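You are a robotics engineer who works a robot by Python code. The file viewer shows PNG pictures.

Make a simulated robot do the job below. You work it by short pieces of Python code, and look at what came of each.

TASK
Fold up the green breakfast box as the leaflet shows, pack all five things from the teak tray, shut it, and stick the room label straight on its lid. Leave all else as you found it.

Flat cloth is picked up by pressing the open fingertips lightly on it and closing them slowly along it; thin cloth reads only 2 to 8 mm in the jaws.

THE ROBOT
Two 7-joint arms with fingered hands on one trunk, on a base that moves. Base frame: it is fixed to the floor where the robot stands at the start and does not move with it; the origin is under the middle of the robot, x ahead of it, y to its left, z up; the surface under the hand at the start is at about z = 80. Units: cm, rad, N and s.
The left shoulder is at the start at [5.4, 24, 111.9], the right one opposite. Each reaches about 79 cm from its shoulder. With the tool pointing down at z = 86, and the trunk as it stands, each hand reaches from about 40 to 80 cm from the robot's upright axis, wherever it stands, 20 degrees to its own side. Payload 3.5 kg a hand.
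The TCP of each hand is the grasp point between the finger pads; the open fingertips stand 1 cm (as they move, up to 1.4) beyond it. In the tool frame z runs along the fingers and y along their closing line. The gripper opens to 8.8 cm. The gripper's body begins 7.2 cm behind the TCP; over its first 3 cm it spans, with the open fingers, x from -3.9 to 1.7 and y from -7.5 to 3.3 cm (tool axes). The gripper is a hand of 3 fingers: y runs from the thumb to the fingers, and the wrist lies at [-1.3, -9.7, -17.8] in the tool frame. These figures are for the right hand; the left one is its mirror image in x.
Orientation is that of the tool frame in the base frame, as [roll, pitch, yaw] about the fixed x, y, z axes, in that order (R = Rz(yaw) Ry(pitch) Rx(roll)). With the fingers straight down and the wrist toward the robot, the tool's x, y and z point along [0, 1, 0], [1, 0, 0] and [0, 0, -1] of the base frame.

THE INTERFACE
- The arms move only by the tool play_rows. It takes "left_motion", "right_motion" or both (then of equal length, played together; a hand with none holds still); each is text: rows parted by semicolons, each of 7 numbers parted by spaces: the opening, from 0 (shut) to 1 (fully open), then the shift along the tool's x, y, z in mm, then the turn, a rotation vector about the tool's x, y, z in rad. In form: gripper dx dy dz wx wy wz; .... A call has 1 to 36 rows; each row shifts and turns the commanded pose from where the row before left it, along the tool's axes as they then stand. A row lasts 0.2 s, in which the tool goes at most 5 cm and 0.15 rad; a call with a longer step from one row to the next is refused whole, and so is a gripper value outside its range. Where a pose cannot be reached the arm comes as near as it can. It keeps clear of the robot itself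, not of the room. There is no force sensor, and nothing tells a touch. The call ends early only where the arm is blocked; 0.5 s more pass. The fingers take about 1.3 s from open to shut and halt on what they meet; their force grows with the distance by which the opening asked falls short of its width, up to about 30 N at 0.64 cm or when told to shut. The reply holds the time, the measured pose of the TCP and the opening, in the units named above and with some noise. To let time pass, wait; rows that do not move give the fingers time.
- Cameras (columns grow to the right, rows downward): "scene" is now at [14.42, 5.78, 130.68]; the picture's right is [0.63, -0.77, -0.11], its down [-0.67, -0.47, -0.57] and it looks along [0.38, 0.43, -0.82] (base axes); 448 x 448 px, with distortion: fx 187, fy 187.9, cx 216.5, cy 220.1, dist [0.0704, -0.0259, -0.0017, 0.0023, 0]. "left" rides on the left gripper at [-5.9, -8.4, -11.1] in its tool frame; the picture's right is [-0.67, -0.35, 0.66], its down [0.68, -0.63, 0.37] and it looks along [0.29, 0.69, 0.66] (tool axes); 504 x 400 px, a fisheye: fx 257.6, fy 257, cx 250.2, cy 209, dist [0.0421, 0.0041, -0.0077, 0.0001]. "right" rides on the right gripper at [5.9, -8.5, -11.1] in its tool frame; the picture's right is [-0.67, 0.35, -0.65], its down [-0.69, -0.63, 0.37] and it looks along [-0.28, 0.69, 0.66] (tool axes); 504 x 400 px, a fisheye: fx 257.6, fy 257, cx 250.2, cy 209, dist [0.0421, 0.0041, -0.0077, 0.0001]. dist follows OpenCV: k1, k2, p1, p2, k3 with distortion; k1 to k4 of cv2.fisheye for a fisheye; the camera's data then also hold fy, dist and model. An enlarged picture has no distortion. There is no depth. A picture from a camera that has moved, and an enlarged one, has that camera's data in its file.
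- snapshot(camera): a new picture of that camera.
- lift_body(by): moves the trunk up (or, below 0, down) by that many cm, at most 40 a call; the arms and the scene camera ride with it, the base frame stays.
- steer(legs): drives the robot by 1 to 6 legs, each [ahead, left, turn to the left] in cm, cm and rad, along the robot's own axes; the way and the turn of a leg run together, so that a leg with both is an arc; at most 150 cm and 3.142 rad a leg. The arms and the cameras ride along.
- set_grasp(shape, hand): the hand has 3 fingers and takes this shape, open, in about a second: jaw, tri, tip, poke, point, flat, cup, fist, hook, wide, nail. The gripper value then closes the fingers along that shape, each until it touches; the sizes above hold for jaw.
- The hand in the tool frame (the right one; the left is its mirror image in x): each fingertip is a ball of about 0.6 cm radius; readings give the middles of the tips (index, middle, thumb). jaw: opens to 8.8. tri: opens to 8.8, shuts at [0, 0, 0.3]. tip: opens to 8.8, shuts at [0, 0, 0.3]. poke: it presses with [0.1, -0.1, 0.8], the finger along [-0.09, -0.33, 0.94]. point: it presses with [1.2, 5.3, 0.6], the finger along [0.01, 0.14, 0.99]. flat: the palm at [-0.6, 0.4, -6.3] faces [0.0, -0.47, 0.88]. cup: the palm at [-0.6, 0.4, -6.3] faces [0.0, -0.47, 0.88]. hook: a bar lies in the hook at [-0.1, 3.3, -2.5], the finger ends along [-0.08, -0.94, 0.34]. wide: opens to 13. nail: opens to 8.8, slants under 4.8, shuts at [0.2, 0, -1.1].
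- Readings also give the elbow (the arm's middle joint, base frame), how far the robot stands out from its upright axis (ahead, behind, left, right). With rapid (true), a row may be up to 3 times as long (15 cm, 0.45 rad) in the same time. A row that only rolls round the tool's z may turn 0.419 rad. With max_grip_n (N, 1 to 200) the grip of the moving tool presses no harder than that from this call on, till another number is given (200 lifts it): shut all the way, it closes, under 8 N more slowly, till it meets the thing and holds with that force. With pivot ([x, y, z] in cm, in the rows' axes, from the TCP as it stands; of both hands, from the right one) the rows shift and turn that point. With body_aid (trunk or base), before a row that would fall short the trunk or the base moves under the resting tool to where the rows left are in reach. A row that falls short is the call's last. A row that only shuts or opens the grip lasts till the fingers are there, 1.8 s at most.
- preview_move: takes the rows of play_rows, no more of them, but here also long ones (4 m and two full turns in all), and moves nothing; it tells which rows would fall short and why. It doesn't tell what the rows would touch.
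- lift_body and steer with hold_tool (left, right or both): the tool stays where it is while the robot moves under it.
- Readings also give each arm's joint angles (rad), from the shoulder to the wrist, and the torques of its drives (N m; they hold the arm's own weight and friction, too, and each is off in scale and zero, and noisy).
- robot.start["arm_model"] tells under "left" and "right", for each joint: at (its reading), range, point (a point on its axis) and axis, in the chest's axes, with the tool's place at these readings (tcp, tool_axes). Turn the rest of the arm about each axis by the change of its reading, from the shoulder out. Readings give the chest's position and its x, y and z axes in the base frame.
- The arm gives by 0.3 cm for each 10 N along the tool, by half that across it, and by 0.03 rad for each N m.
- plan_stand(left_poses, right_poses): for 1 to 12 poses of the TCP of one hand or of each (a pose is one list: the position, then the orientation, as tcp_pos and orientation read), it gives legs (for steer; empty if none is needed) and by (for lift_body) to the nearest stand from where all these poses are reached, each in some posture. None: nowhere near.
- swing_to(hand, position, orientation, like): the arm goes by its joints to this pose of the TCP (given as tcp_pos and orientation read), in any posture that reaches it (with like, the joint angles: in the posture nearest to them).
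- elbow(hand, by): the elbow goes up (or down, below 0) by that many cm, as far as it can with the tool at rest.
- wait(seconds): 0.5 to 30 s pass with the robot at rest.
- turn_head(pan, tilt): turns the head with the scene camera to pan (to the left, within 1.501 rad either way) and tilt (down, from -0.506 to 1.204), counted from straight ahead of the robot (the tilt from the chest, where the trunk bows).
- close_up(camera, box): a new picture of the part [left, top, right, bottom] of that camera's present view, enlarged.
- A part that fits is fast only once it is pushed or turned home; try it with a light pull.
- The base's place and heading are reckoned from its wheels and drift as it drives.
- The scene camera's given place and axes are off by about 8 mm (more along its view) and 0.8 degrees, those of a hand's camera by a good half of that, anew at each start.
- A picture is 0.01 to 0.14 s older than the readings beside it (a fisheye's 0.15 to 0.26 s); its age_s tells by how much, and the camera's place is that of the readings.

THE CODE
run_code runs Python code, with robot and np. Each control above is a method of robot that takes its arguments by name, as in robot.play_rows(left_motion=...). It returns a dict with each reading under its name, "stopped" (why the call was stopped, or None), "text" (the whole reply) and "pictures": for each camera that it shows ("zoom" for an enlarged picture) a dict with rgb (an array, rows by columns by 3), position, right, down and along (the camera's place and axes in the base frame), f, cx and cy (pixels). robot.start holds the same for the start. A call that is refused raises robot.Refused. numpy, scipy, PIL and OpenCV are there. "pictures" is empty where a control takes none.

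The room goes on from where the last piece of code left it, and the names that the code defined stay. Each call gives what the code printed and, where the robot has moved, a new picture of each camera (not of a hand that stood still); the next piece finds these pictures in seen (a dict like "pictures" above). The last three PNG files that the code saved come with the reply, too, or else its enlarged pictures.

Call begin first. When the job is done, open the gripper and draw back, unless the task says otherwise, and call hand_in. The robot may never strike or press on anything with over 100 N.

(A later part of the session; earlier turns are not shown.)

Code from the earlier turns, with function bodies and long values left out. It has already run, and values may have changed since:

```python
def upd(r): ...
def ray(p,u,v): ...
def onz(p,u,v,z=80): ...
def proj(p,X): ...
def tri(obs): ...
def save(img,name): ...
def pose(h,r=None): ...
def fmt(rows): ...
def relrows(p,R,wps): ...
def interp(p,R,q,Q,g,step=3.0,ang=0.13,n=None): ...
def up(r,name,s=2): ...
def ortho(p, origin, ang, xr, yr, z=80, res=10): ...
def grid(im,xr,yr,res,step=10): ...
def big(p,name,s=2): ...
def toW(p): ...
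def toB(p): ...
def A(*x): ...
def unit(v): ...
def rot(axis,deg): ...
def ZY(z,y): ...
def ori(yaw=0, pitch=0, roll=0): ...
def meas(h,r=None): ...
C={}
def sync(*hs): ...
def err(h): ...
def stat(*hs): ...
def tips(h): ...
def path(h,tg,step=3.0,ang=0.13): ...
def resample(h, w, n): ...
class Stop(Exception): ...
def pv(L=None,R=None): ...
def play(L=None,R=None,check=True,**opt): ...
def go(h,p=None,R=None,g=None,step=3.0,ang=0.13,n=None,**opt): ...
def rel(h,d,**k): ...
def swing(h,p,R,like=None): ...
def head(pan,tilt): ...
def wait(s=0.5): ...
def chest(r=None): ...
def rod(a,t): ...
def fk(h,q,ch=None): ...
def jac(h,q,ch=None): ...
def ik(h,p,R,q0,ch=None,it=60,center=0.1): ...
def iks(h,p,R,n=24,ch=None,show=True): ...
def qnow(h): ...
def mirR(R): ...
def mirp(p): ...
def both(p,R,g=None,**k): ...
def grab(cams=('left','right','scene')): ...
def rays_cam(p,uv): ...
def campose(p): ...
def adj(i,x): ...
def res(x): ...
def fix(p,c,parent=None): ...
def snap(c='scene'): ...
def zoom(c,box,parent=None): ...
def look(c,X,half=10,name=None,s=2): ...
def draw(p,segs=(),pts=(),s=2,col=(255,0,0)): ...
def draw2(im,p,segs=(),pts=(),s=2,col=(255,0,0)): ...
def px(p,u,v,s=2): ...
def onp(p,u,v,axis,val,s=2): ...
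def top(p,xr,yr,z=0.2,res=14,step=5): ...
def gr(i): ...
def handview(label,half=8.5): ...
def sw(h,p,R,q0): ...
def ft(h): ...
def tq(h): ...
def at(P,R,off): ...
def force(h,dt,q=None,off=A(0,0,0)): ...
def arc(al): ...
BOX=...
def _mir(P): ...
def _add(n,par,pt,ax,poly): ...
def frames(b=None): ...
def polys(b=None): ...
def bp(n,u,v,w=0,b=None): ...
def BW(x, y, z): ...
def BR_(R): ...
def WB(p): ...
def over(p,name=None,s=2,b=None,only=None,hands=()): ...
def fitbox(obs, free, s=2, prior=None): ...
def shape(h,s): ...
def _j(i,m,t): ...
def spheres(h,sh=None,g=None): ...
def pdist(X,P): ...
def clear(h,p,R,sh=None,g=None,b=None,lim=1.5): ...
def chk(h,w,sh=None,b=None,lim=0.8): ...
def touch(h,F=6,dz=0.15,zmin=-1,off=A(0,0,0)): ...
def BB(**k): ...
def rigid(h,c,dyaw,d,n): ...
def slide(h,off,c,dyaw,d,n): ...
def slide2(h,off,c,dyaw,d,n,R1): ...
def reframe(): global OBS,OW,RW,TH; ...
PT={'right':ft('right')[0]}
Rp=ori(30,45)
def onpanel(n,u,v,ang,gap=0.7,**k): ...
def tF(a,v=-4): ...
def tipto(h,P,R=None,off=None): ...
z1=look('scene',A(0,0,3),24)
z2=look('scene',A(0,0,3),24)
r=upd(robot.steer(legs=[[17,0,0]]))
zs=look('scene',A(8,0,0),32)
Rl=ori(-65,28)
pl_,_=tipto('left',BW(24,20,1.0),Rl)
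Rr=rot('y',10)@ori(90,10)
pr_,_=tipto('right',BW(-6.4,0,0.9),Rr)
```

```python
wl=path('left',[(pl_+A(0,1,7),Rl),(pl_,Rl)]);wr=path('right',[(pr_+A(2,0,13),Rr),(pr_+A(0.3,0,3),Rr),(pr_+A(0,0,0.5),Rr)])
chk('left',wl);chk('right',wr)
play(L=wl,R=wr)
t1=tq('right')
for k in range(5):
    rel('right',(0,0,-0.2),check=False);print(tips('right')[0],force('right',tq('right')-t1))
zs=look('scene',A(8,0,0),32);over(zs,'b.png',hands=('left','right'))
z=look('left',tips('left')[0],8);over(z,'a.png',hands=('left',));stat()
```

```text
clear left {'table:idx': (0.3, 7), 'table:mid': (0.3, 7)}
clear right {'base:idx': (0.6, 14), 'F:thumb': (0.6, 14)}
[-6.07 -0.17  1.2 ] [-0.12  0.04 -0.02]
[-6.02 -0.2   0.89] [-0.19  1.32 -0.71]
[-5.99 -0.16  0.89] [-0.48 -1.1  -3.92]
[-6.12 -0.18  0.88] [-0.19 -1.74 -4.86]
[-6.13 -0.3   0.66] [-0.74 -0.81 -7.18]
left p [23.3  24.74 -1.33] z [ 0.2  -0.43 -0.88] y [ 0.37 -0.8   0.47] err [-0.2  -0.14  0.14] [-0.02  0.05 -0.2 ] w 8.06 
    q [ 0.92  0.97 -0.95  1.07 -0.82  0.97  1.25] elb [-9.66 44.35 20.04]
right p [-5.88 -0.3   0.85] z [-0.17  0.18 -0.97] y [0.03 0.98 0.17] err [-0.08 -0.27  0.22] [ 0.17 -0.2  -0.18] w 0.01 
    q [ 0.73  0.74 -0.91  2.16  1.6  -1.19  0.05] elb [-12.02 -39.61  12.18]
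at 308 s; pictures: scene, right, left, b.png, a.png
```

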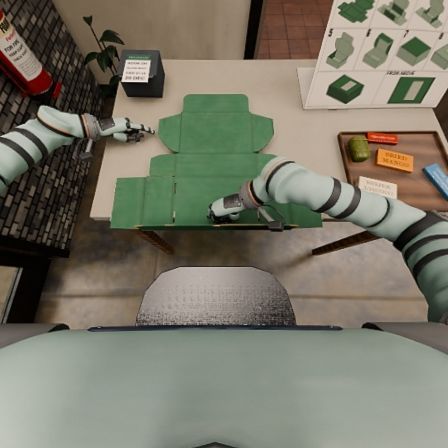

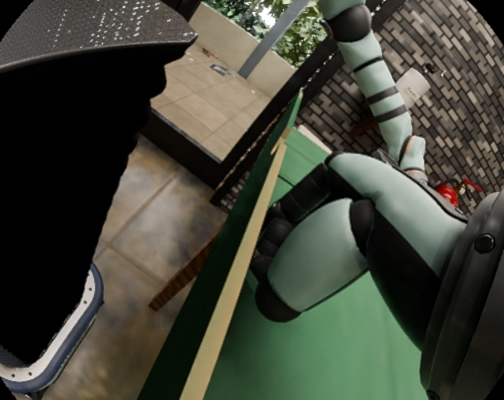

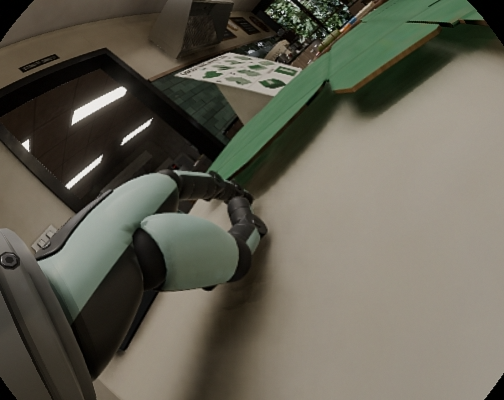

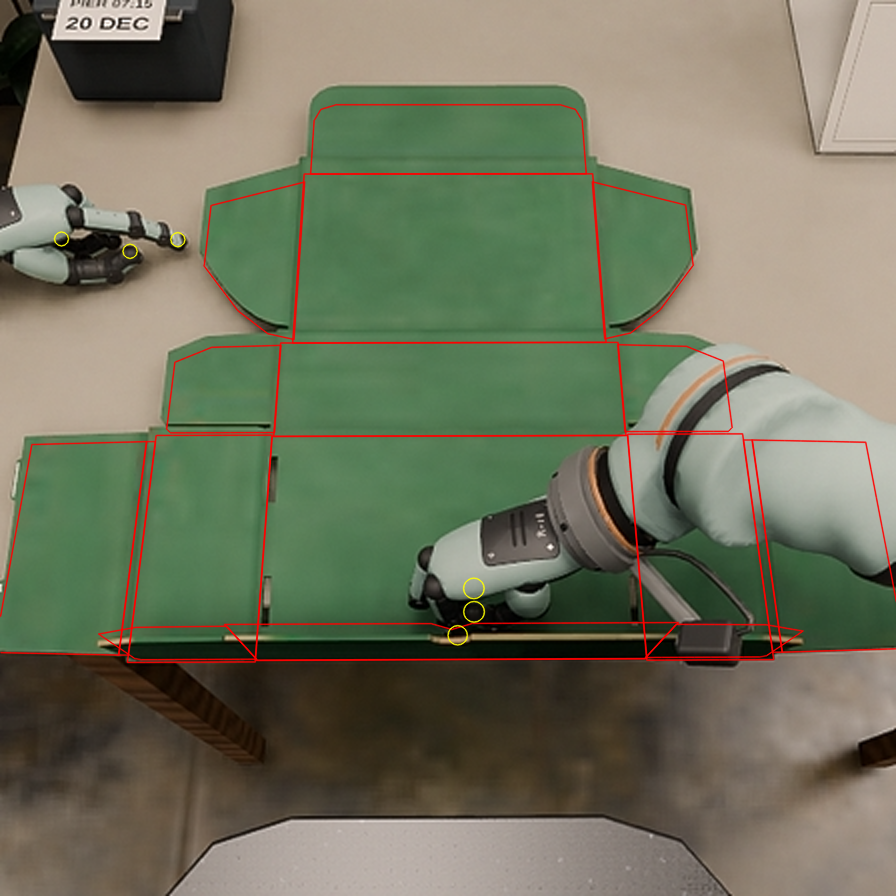

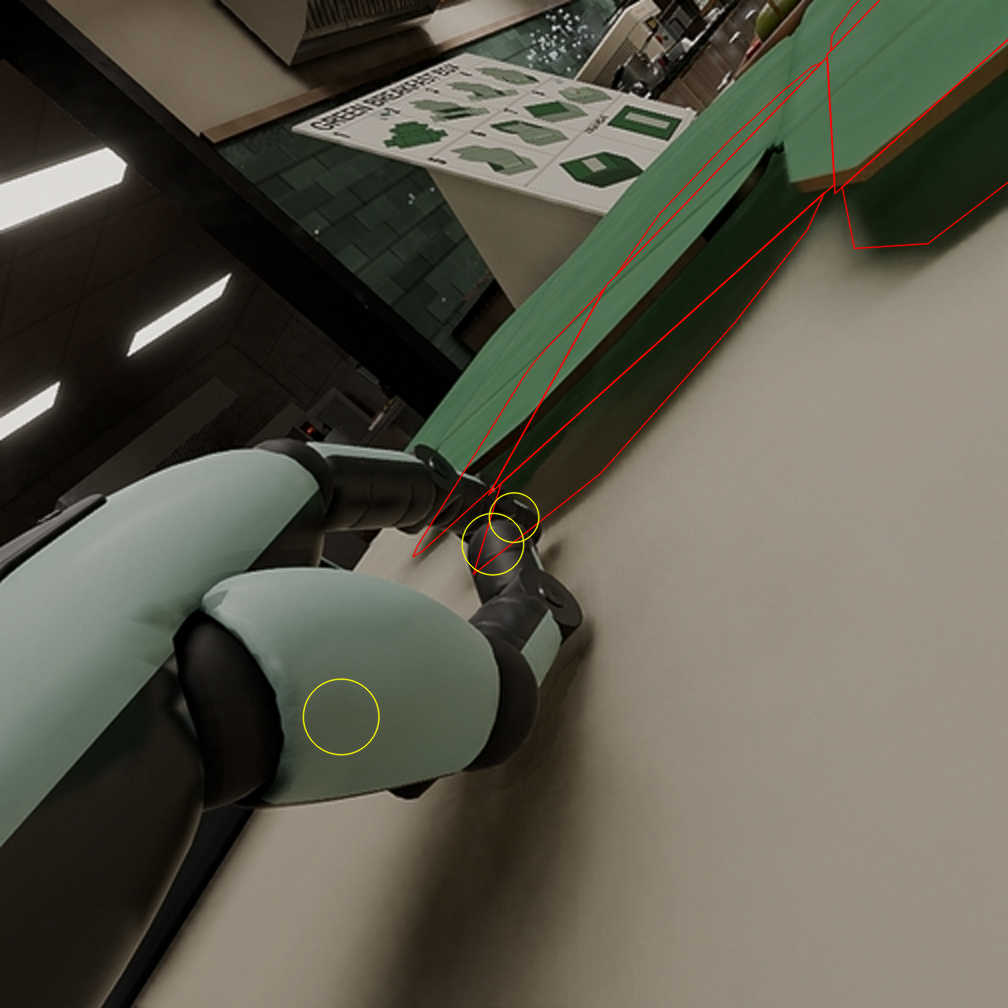

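```python
rel('right',(0,0,-0.17),check=False);rel('right',(0,0,-0.17),check=False);print(tips('right')[0],force('right',tq('right')-t1))
zs=look('scene',A(8,0,0),32);z=look('left',tips('left')[0],10)
b=BB(pitch=-11,z=0.85,x=0.3,B=-6,LID=-3)
over(zs,'b.png',b=b,hands=('left','right'));over(z,'a.png',b=b,hands=('left',));
```

```text
[-6.02 -0.19  0.35] [ 0.46  0.89 -7.95]
at 309 s; pictures: scene, right, b.png, a.png
```

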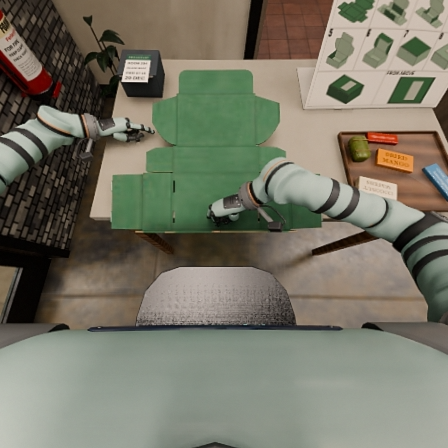

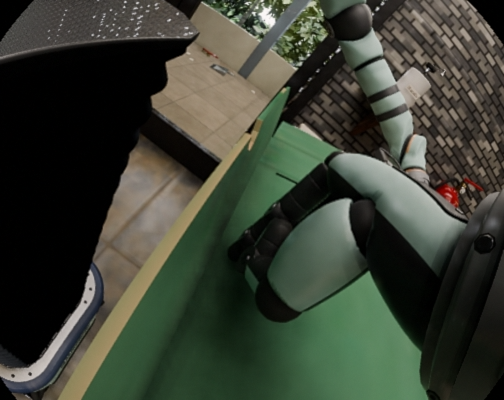

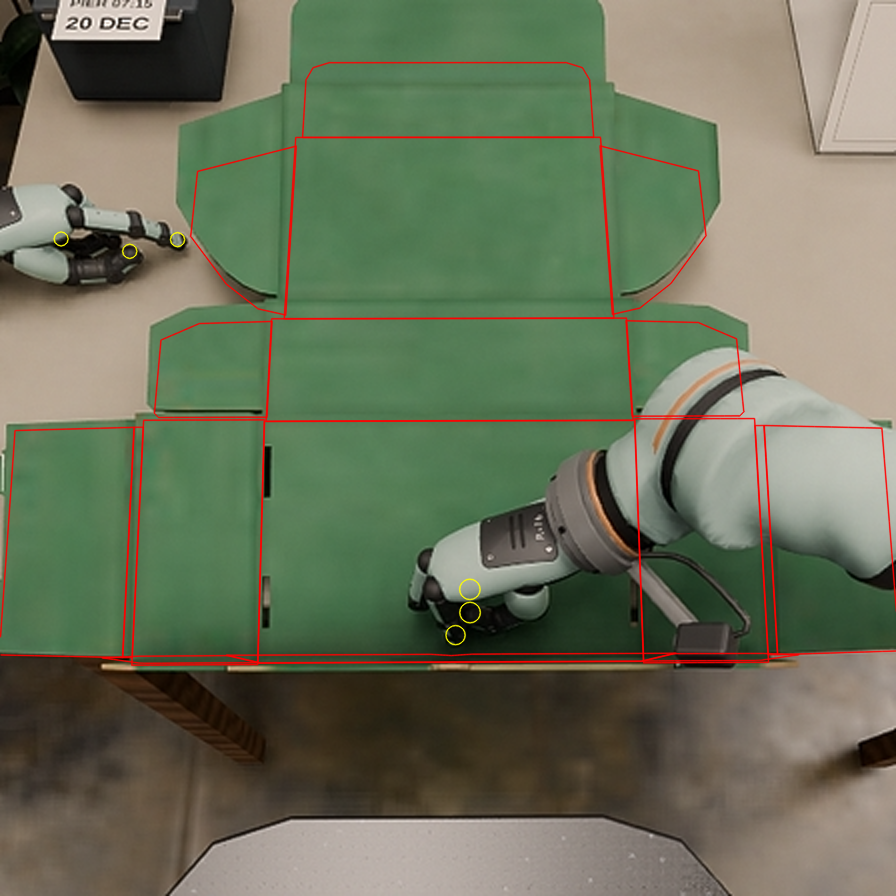

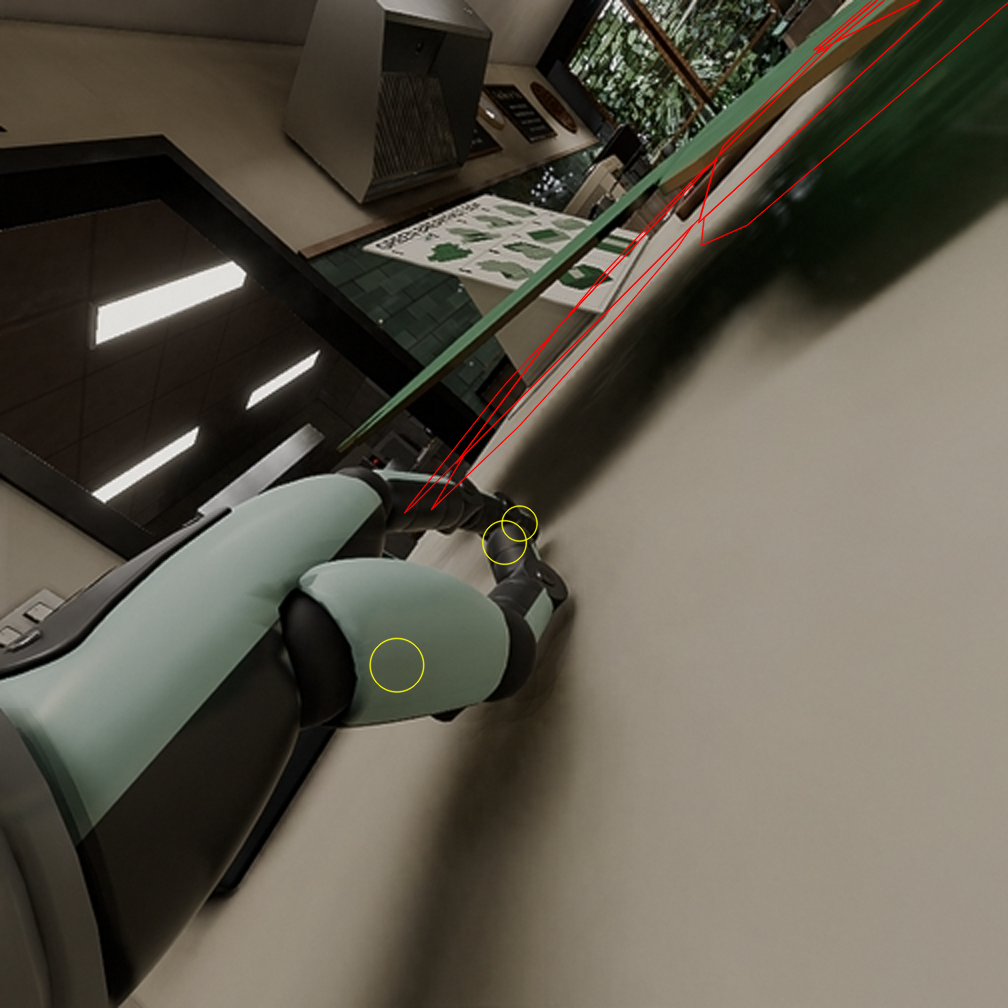

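```python
Rl=ori(-78,28)
w=path('left',[tipto('left',A(22.5,18,1.2),ori(-70,28)),tipto('left',A(20.5,11.5,1.2),Rl)],step=1.5)
b=BB(pitch=-15.5,z=1.2,x=0.3,B=-2,LID=-1)
chk('left',w,b=b,lim=1.5);play(L=w)
z=look('left',tips('left')[0],10);over(z,'a.png',b=b,hands=('left',))
rel('right',(0,0,0.9),n=6);rel('right',(0.5,0,3),n=3)
zs=look('scene',A(8,0,0),32);over(zs,'b.png',hands=('left','right'));stat()
```

```text
clear left {'table:idx': (0.4, 0), 'table:mid': (0.4, 0), 'table:thumb': (1.3, 0), 'WL:idx': (-0.0, 6), 'WL:mid': (0.5, 6), 'WL:palm': (-0.7, 6)}
left p [20.55 16.43 -1.13] z [ 0.1  -0.46 -0.88] y [ 0.19 -0.86  0.47] err [-0.15  0.07  0.14] [-0.03  0.17  0.02] w 8.06 
    q [ 0.99  0.9  -1.03  1.17 -0.89  1.    1.26] elb [-7.72 42.08 19.72]
right p [-5.38 -0.15  4.25] z [-0.17  0.17 -0.97] y [0.03 0.98 0.17] err [-0.09 -0.11  0.06] [ 0.06 -0.09 -0.1 ] w 0.01 
    q [ 0.81  0.76 -0.87  2.21  1.67 -1.24  0.15] elb [-10.5  -39.56  14.04]
at 315 s; pictures: scene, right, left, a.png, b.png
```

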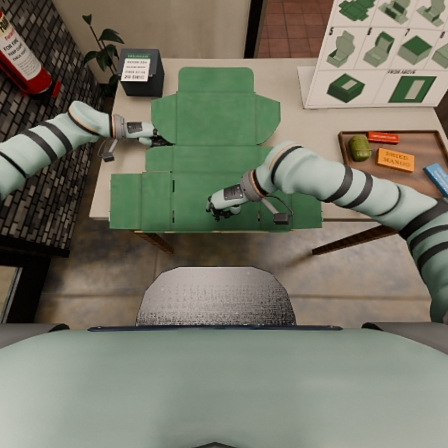

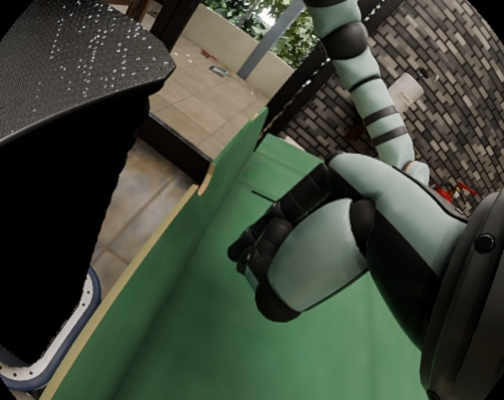

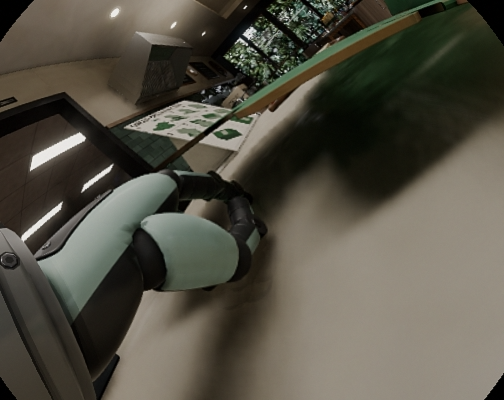

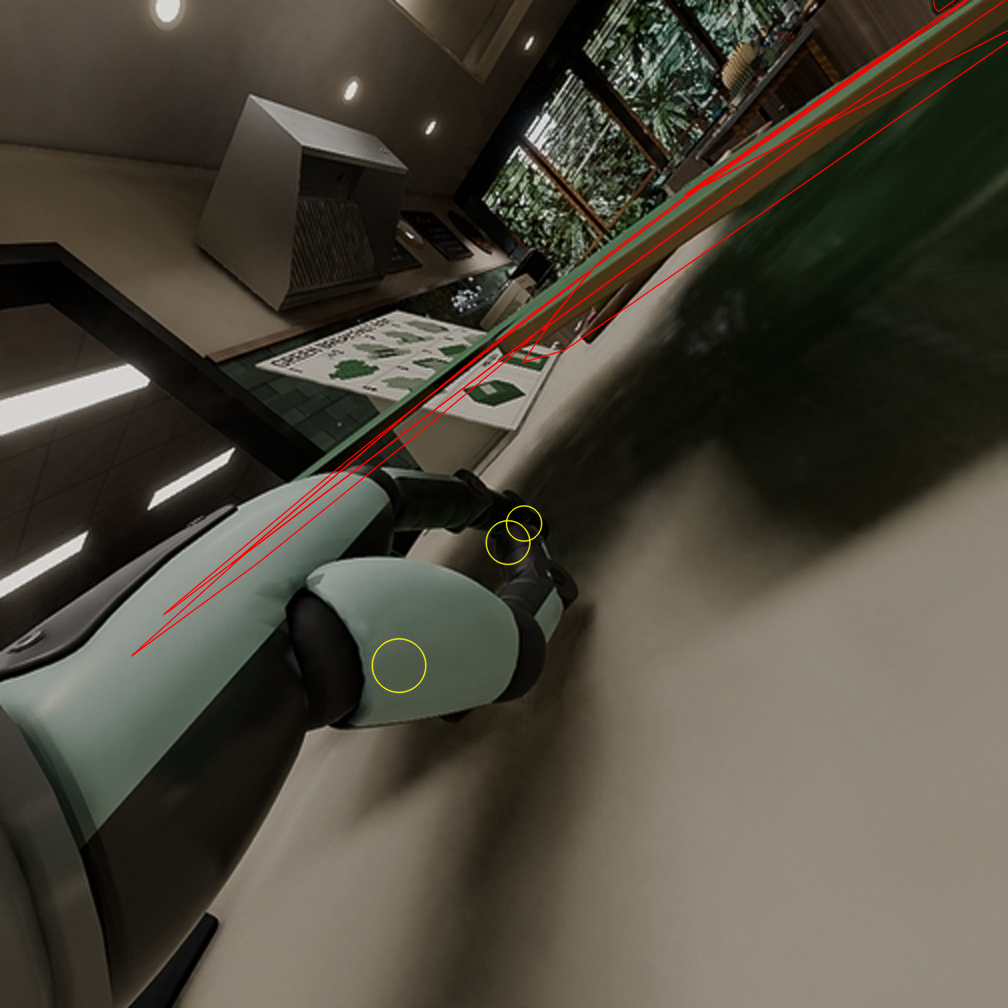

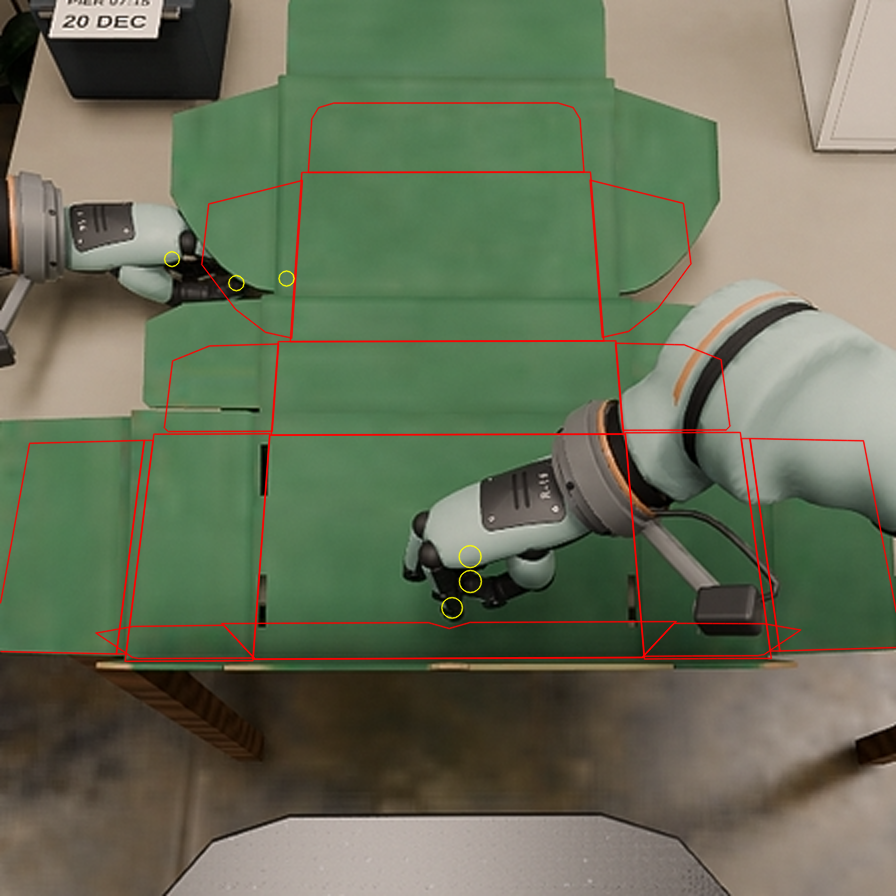

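```python
Rh=rot('y',-8)@ori(90,1)
go('right',A(2,-2,9),Rh)
shape('right','jaw');wait(0.4)
go('right',A(2.6,0,4),Rh);go('right',A(2.6,0,1.6),step=0.6)
touch('right',18,zmin=0.1)
zs=look('scene',A(8,0,4),30);over(zs,'b.png',b=BB(B=25,LID=-8,WL=15),hands=('left','right'));stat()
z=look('left',tips('left')[0],10);over(z,'a.png',b=BB(B=25,LID=-8,WL=15),hands=('left',));
```

```text
Traceback (most recent call last):
  File "code48", line 4, in <module>
    shape('right','jaw');wait(0.4)
                         ~~~~^^^^^
Refused: 0.4 is not a number from 0.5 to 30
at 317 s; pictures: scene, right
```

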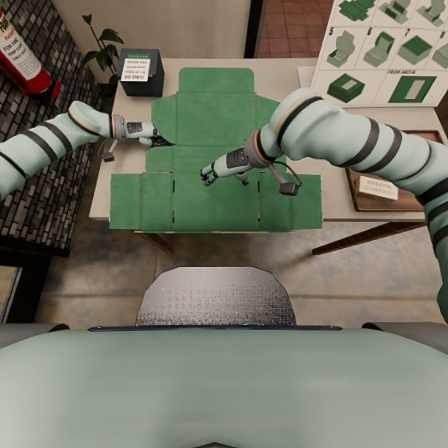

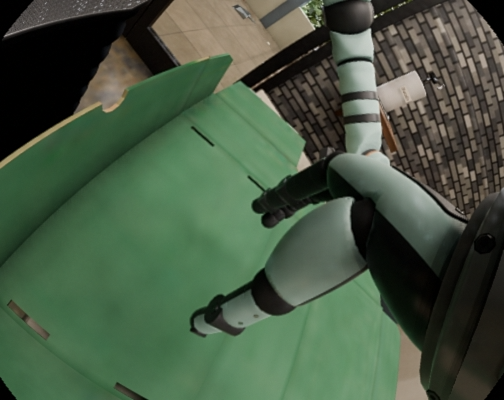

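```python
wait(0.5)
go('right',A(2.6,0,4),Rh);go('right',A(2.6,0,1.6),step=0.6)
touch('right',18,zmin=0.1)
zs=look('scene',A(8,0,4),30);over(zs,'b.png',b=BB(B=25,LID=-8,WL=15),hands=('left','right'));stat()
z=look('left',tips('left')[0],10);over(z,'a.png',b=BB(B=25,LID=-8,WL=15),hands=('left',));
```

```text
touch right z 0.1 f [  1.31   2.54 -17.53] err [ 0.06 -0.04  0.86]
left p [20.43 16.42 -1.22] z [ 0.09 -0.46 -0.88] y [ 0.19 -0.86  0.47] err [-0.28  0.06  0.05] [-0.04  0.23  0.08] w 8.06 
    q [ 0.99  0.89 -1.03  1.16 -0.89  1.01  1.26] elb [-7.52 42.1  19.79]
right p [ 2.66 -0.04  0.96] z [ 0.15  0.02 -0.99] y [0.   1.   0.02] err [ 0.06 -0.04  0.86] [-0.11 -0.42 -0.16] w 7.49 
    q [ 0.9   0.68 -0.94  2.06  1.4  -1.3   0.07] elb [ -8.08 -36.86  14.78]
at 328 s; pictures: scene, right, b.png, a.png
```

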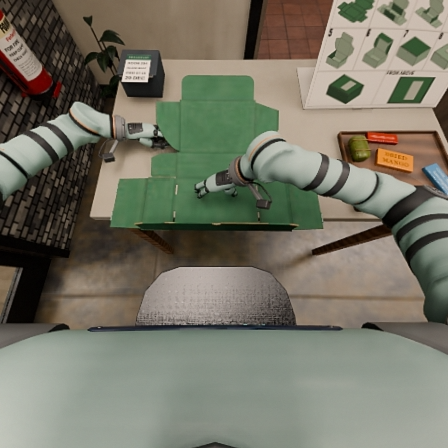

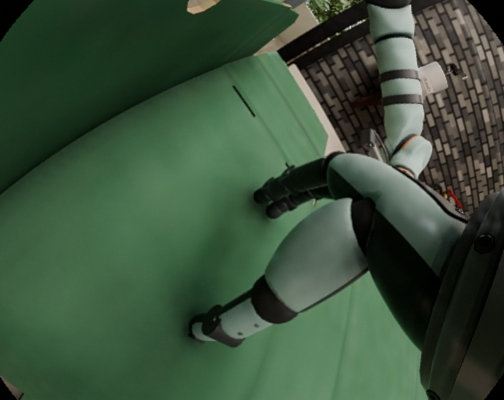

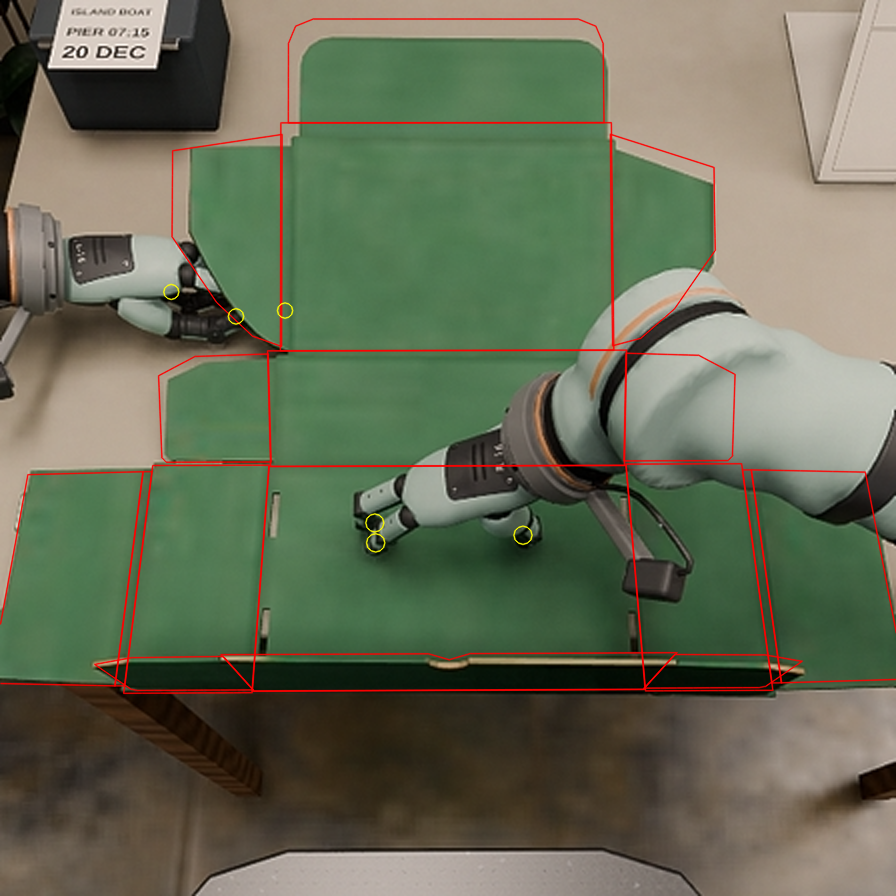

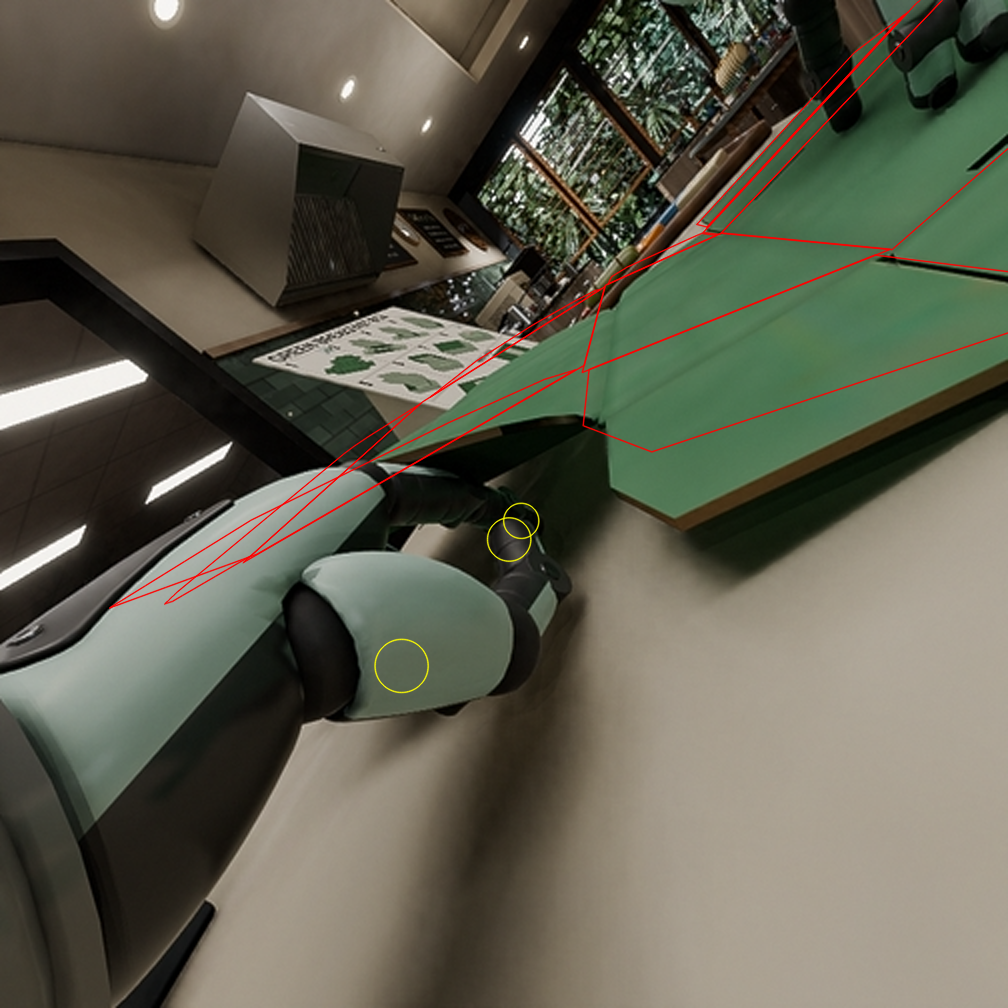

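```python
BOX.update(x=0.3,y=0.0,yaw=-0.6)
def lidb(a): return -14*min(1,a/42)
def tB(a,v=8.5,u=19.3):
    R=ori(np.interp(a,[17,50,90,130],[-80,-88,-102,-112]),np.interp(a,[17,28,42,130],[31,41,50,50]))
    return (at(bp('LID',u,v,-0.7,BB(B=a,LID=lidb(a))),R,PT['left']),R,1)
al=[20,25,30,36,42,49,56,63,70,77]
w=[tB(a,v) for a,v in zip(al,[10.5,9.5,9,8.5,8.5,8.5,8.5,8.5,8.5,8.5])]
chk('left',w,b=lambda k:BB(B=al[k],LID=lidb(al[k]),WL=20),lim=1.5)
print(clear('right',*C['right'],b=BB(B=85,LID=-14),lim=3))
w0=path('left',[w[0]],step=0.7)+w[1:5]
play(L=w0)
zs=look('scene',A(8,0,6),30);over(zs,'b.png',b=BB(B=42,LID=-14,WL=15),hands=('left','right'));stat()
```

```text
clear left {'LID:idx': (-0.7, 3), 'WL:idx': (-0.8, 4), 'WL:mid': (-0.7, 0), 'WL:thumb': (0.1, 1), 'WL:palm': (-0.9, 1), 'LID:thumb': (0.3, 3), 'table:cam': (0.4, 4), 'LID:mid': (1.4, 3)}
{'base:idx': -0.5, 'base:mid': -0.6, 'base:thumb': -0.5, 'F:cam': 1.6, 'FR:cam': 2.5, 'table:idx': -0.5, 'table:mid': -0.6, 'table:thumb': -0.5}
left p [18.49 11.93  2.37] z [ 0.05 -0.77 -0.64] y [ 0.05 -0.64  0.77] err [-0.1   0.1   0.09] [-0.19  0.33  0.12] w 0.0 
    q [ 0.92  0.75 -0.88  1.04 -0.74  1.33  0.9 ] elb [-7.85 39.4  16.22]
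right p [2.56 0.06 1.07] z [ 0.15  0.02 -0.99] y [-0.    1.    0.02] err [-0.04  0.06  0.97] [ 0.18 -0.42  0.05] w 7.45 
    q [ 0.9   0.68 -0.94  2.06  1.4  -1.29  0.06] elb [ -8.06 -36.96  14.75]
at 332 s; pictures: scene, left, b.png
```

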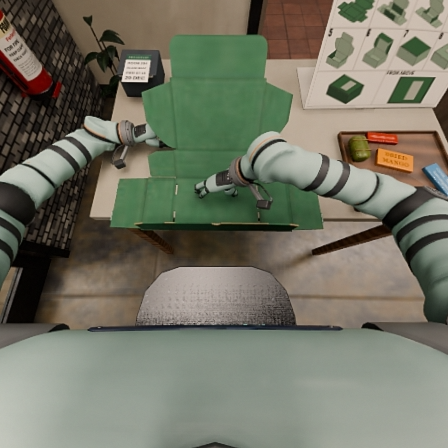

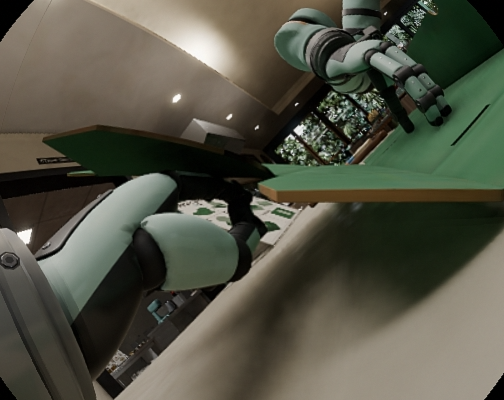

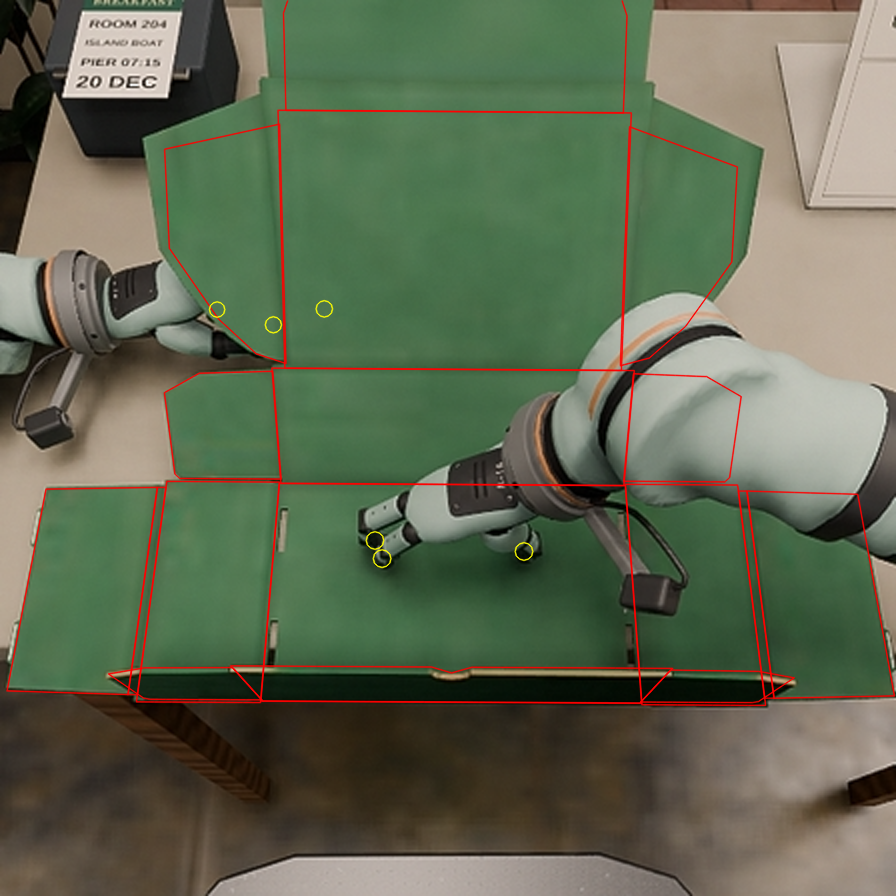

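```python
BOX.update(B=42,LID=-8,WL=10)
fitbox([(zs,261,78,'LID',1),(zs,654,84,'LID',2),(zs,272,366,'B',1),(zs,143,139,'WL',4),(zs,764,150,'WR',4),(zs,162,392,'BL',3)],['B','LID','WL','WR'])
def lidb(a): return -8
w=[tB(a) for a in (50,56,62,68,74,80,86)]
play(L=w)
zs=look('scene',A(8,0,10),32);over(zs,'b.png',b=BB(B=86,LID=-8),hands=('left','right'));stat()
```

```text
{'B': 42.46, 'LID': 4.83, 'WL': 6.26, 'WR': 3.57} res [0.16 0.22 0.12 0.13 0.17 0.1 ]
left p [11.96 11.79  7.31] z [-0.14 -0.75 -0.65] y [-0.12 -0.64  0.76] err [-0.18  0.23  0.14] [ 0.34 -0.06  0.28] w 8.06 
    q [ 0.93  0.89 -0.92  1.31 -0.79  1.44  0.94] elb [-8.62 42.73 18.86]
right p [2.6  0.09 1.07] z [ 0.14  0.03 -0.99] y [-0.    1.    0.03] err [-0.    0.09  0.97] [ 0.52 -0.25 -0.07] w 7.55 
    q [ 0.89  0.68 -0.94  2.05  1.4  -1.29  0.06] elb [ -8.06 -36.96  14.75]
at 337 s; pictures: scene, left, b.png
```

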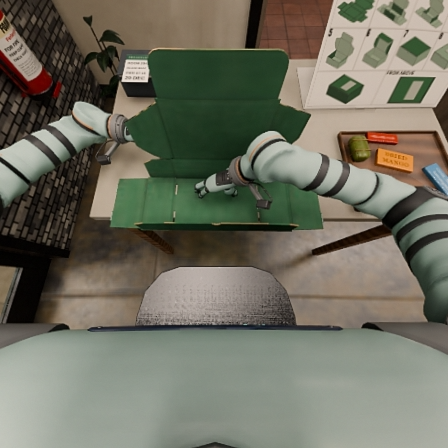

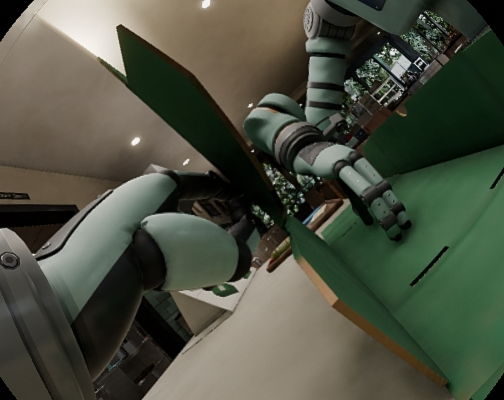

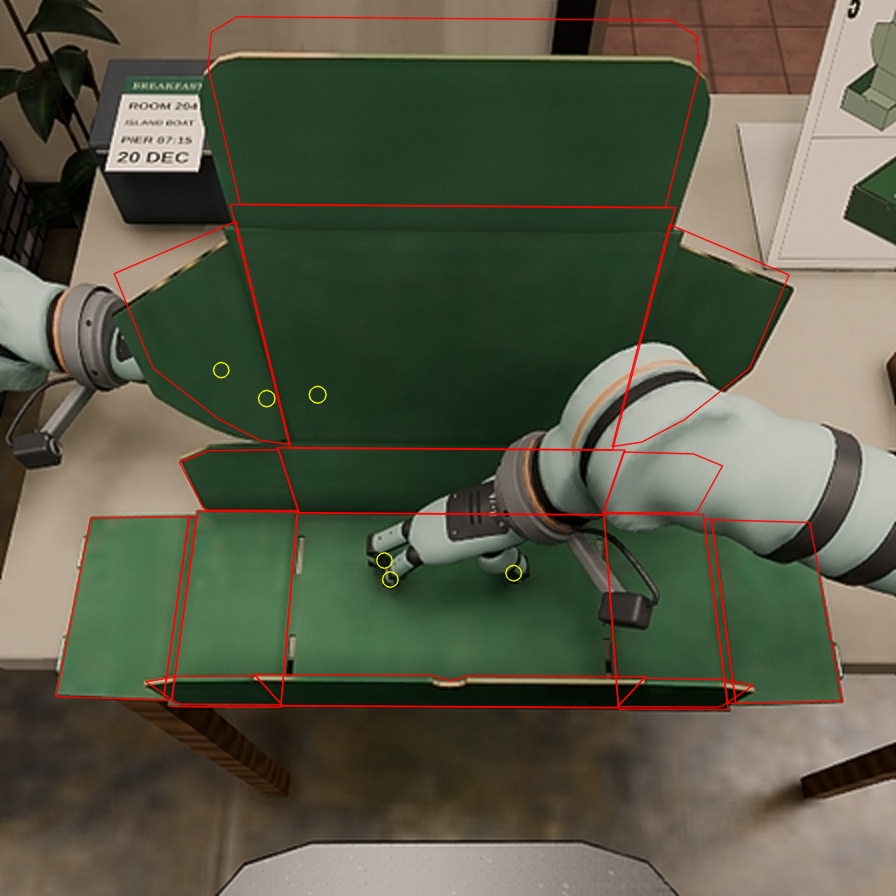

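```python
for u,v,rl in ((-2,-7,20),(-2,-10,20),(-2,-12,20),(-2,-12,28),(-1,-12,28),(-2,-14,25)):
    R=rot('y',-rl)@ori(90,1);p=BW(u,v,0.9)
    c=clear('right',p,R,b=BB(B=131,LID=-10,WL=0,WR=-20),lim=1.0)
    print(u,v,rl,{k:x for k,x in c.items() if not k.startswith(('base','table','R:'))},ik('right',p,R,qnow('right'))[:3])
def tB2(a,v=5,u=21):
    R=ori(np.interp(a,[40,90,130],[-90,-108,-118]),np.interp(a,[40,90,130],[48,48,42]))
    return (at(bp('LID',u,v,-0.7,BB(B=a,LID=-10*min(1,max(0,a-45)/40))),R,PT['left']),R,1)
for a in (45,60,75,90,110,131):
    p,R,_=tB2(a);print(a,clear('left',p,R,b=BB(B=a,LID=-10*min(1,max(0,a-45)/40),WL=0),lim=1),ik('left',p,R,qnow('left'))[:3])
```

```text
-2 -7 20 {'LID:wrist': 0.1, 'WR:wrist': -0.3} (array([ 0.62,  0.89, -0.86,  2.37,  1.13, -1.24, -0.  ]), np.float64(2.1321519892300432e-14), np.float64(0.13966354529980984))
-2 -10 20 {'WR:wrist': 0.8} (array([ 0.54,  0.98, -0.78,  2.39,  1.19, -1.17, -0.11]), np.float64(2.879715511030107e-14), np.float64(0.12020553061954997))
-2 -12 20 {} (array([ 0.49,  1.05, -0.73,  2.4 ,  1.23, -1.11, -0.18]), np.float64(2.8723775975739585e-14), np.float64(0.11427673775573988))
-2 -12 28 {'F:palm': 0.7, 'FR:thumb': 1.0, 'FR:palm': 0.7} (array([ 0.38,  1.01, -0.69,  2.45,  1.04, -1.09, -0.23]), np.float64(3.5440967480274935e-14), np.float64(0.06304656092063476))
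-1 -12 28 {} (array([ 0.41,  1.02, -0.7 ,  2.42,  1.06, -1.08, -0.24]), np.float64(1.8057547091443236e-14), np.float64(0.09255610788439039))
-2 -14 25 {'R1:thumb': 0.5} (array([ 0.37,  1.1 , -0.66,  2.43,  1.15, -1.03, -0.28]), np.float64(1.8249878027081672e-14), np.float64(0.08014660962827058))
45 {'LID:idx': -0.7, 'LID:mid': 0.1, 'LID:thumb': 0.0, 'LID:palm': -0.4, 'WL:idx': -0.4, 'WL:mid': 0.1, 'WL:thumb': 0.0, 'WL:palm': -1.1, 'WL:wrist': 0.4} (array([ 1.05,  0.69, -0.96,  0.95, -0.79,  1.4 ,  0.92]), np.float64(5.876922687192947e-14), np.float64(0.916260224029931))
60 {'LID:idx': -0.3, 'LID:thumb': 0.2, 'LID:palm': -0.2, 'WL:idx': -0.2, 'WL:thumb': 0.5, 'WL:palm': -0.4} (array([ 1.08,  0.73, -0.98,  1.03, -0.8 ,  1.45,  0.94]), np.float64(3.673873780272279e-14), np.float64(0.9999990467808435))
75 {'LID:idx': 0.2, 'LID:thumb': 0.4, 'LID:palm': 0.8, 'WL:idx': 0.8, 'WL:thumb': 1.0, 'WL:palm': 0.7} (array([ 1.09,  0.77, -1.  ,  1.12, -0.81,  1.5 ,  0.94]), np.float64(2.505977431841781e-14), np.float64(1.0877725608331712))
90 {'LID:idx': 0.2, 'LID:thumb': 0.7} (array([ 1.09,  0.81, -1.03,  1.21, -0.82,  1.54,  0.93]), np.float64(3.146091612254193e-14), np.float64(1.1785743365261252))
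110 {'LID:idx': 0.1, 'LID:thumb': 0.9} (array([ 1.06,  0.88, -1.05,  1.4 , -0.85,  1.49,  0.98]), np.float64(2.036354730484756e-14), np.float64(1.113135765786029))
131 {'LID:idx': 0.0} (array([ 1.04,  0.92, -1.08,  1.53, -0.9 ,  1.46,  0.99]), np.float64(4.145755371733431e-14), np.float64(0.9846831980923381))
at 337 s; pictures: none, as the robot has not moved
```

```python
play(L=[tB(a) for a in (78,70,62,54,46,40)])
rel('right',(0,0,2.5),n=3)
Rh=rot('y',-20)@ori(90,1)
go('right',BW(-2,-10,3),Rh);go('right',BW(-2,-10,1.4))
touch('right',17,zmin=-0.1)
print(tips('right'))
zs=look('scene',A(8,0,6),32);over(zs,'b.png',b=BB(B=46,LID=0,WL=0,WR=0),hands=('left','right'));stat()
```

```text
touch right z 0.2 f [ -1.61  -3.31 -18.46] err [-0.09  0.11  0.93]
[[ -2.28  -5.12   0.91]
 [ -0.95  -4.98   1.39]
 [ -1.81 -14.8    1.07]]
left p [18.49 12.03  2.47] z [ 0.05 -0.75 -0.66] y [ 0.05 -0.66  0.75] err [-0.15  0.1   0.06] [-0.1   0.22 -0.08] w 0.0 
    q [ 0.92  0.77 -0.89  1.06 -0.74  1.29  0.93] elb [-7.91 39.6  16.54]
right p [-1.89 -9.87  1.13] z [ 0.35  0.03 -0.94] y [-0.01  1.    0.02] err [-0.09  0.11  0.93] [ 0.49 -0.28  0.15] w 7.69 
    q [ 0.56  1.01 -0.8   2.41  1.17 -1.13 -0.09] elb [-17.66 -46.58  15.89]
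at 350 s; pictures: scene, right, left, b.png
```

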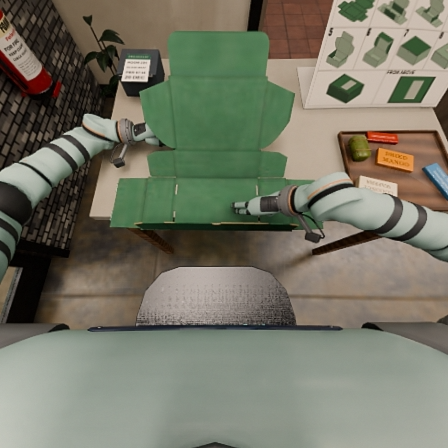

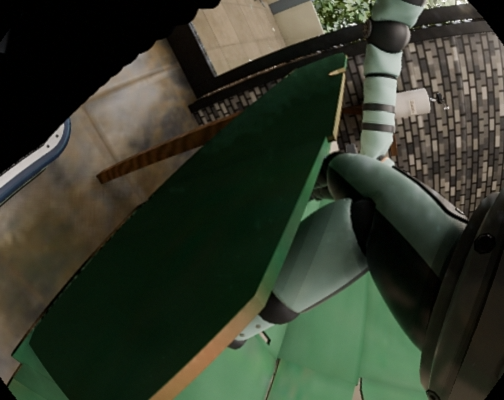

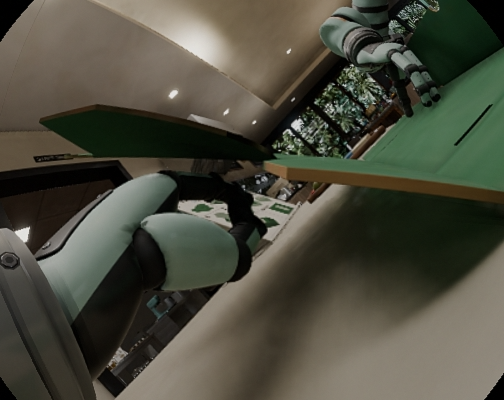

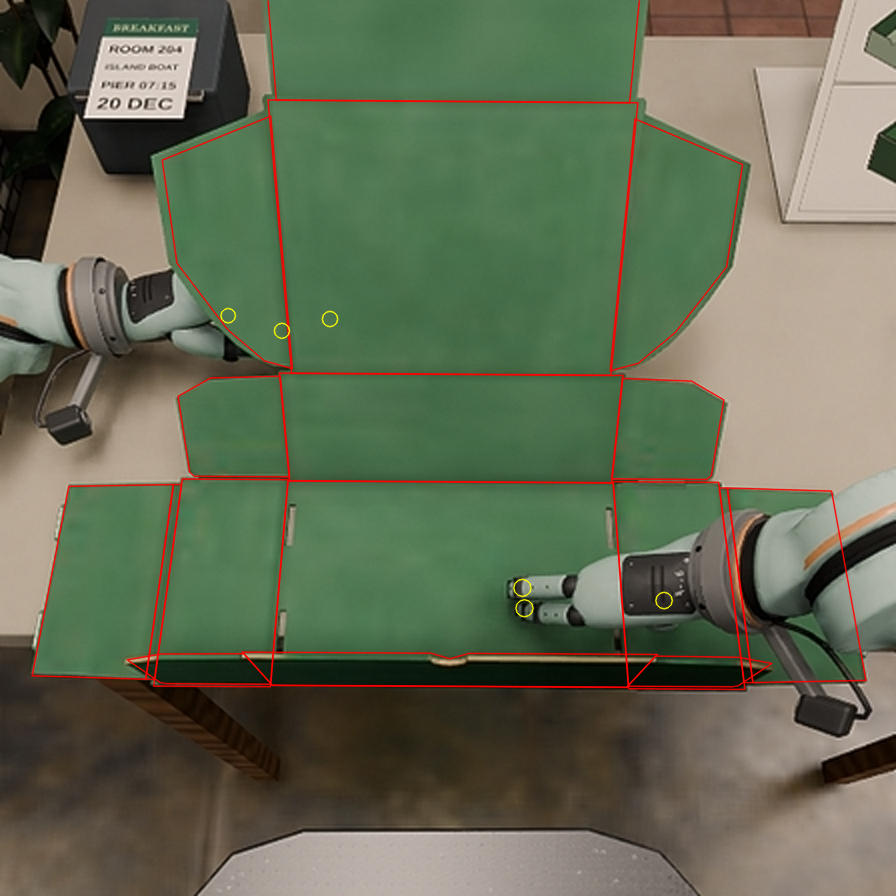

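```python
BOX.update(B=46,LID=2,WL=3,WR=0)
w=[tB2(a,v,u) for a,v,u in ((46,8,19.8),(53,7,20.5),(60,6,21),(67,5,21),(74,4,21),(81,4,21),(88,4,21),(95,4,21),(102,4,21),(108,4,21))]
play(L=path('left',[w[0]],step=1)+w[1:])
zs=look('scene',A(3,0,10),32);over(zs,'b.png',b=BB(B=108,LID=-10),hands=('left','right'));stat()
z=look('left',A(6,0,8),20);over(z,'a.png',b=BB(B=108,LID=-10),hands=('left',));
```

```text
left p [8.2  7.04 9.17] z [-0.27 -0.66 -0.7 ] y [-0.27 -0.65  0.71] err [-0.22  0.09  0.09] [-0.32  0.13  0.14] w 8.04 
    q [ 1.05  0.86 -1.01  1.42 -0.86  1.45  1.03] elb [-6.59 40.94 20.54]
right p [-1.89 -9.9   1.15] z [ 0.35  0.02 -0.94] y [-0.01  1.    0.02] err [-0.09  0.08  0.95] [ 0.38 -0.28  0.05] w 7.66 
    q [ 0.56  1.01 -0.8   2.42  1.17 -1.14 -0.09] elb [-17.66 -46.58  15.89]
at 356 s; pictures: scene, left, b.png, a.png
```

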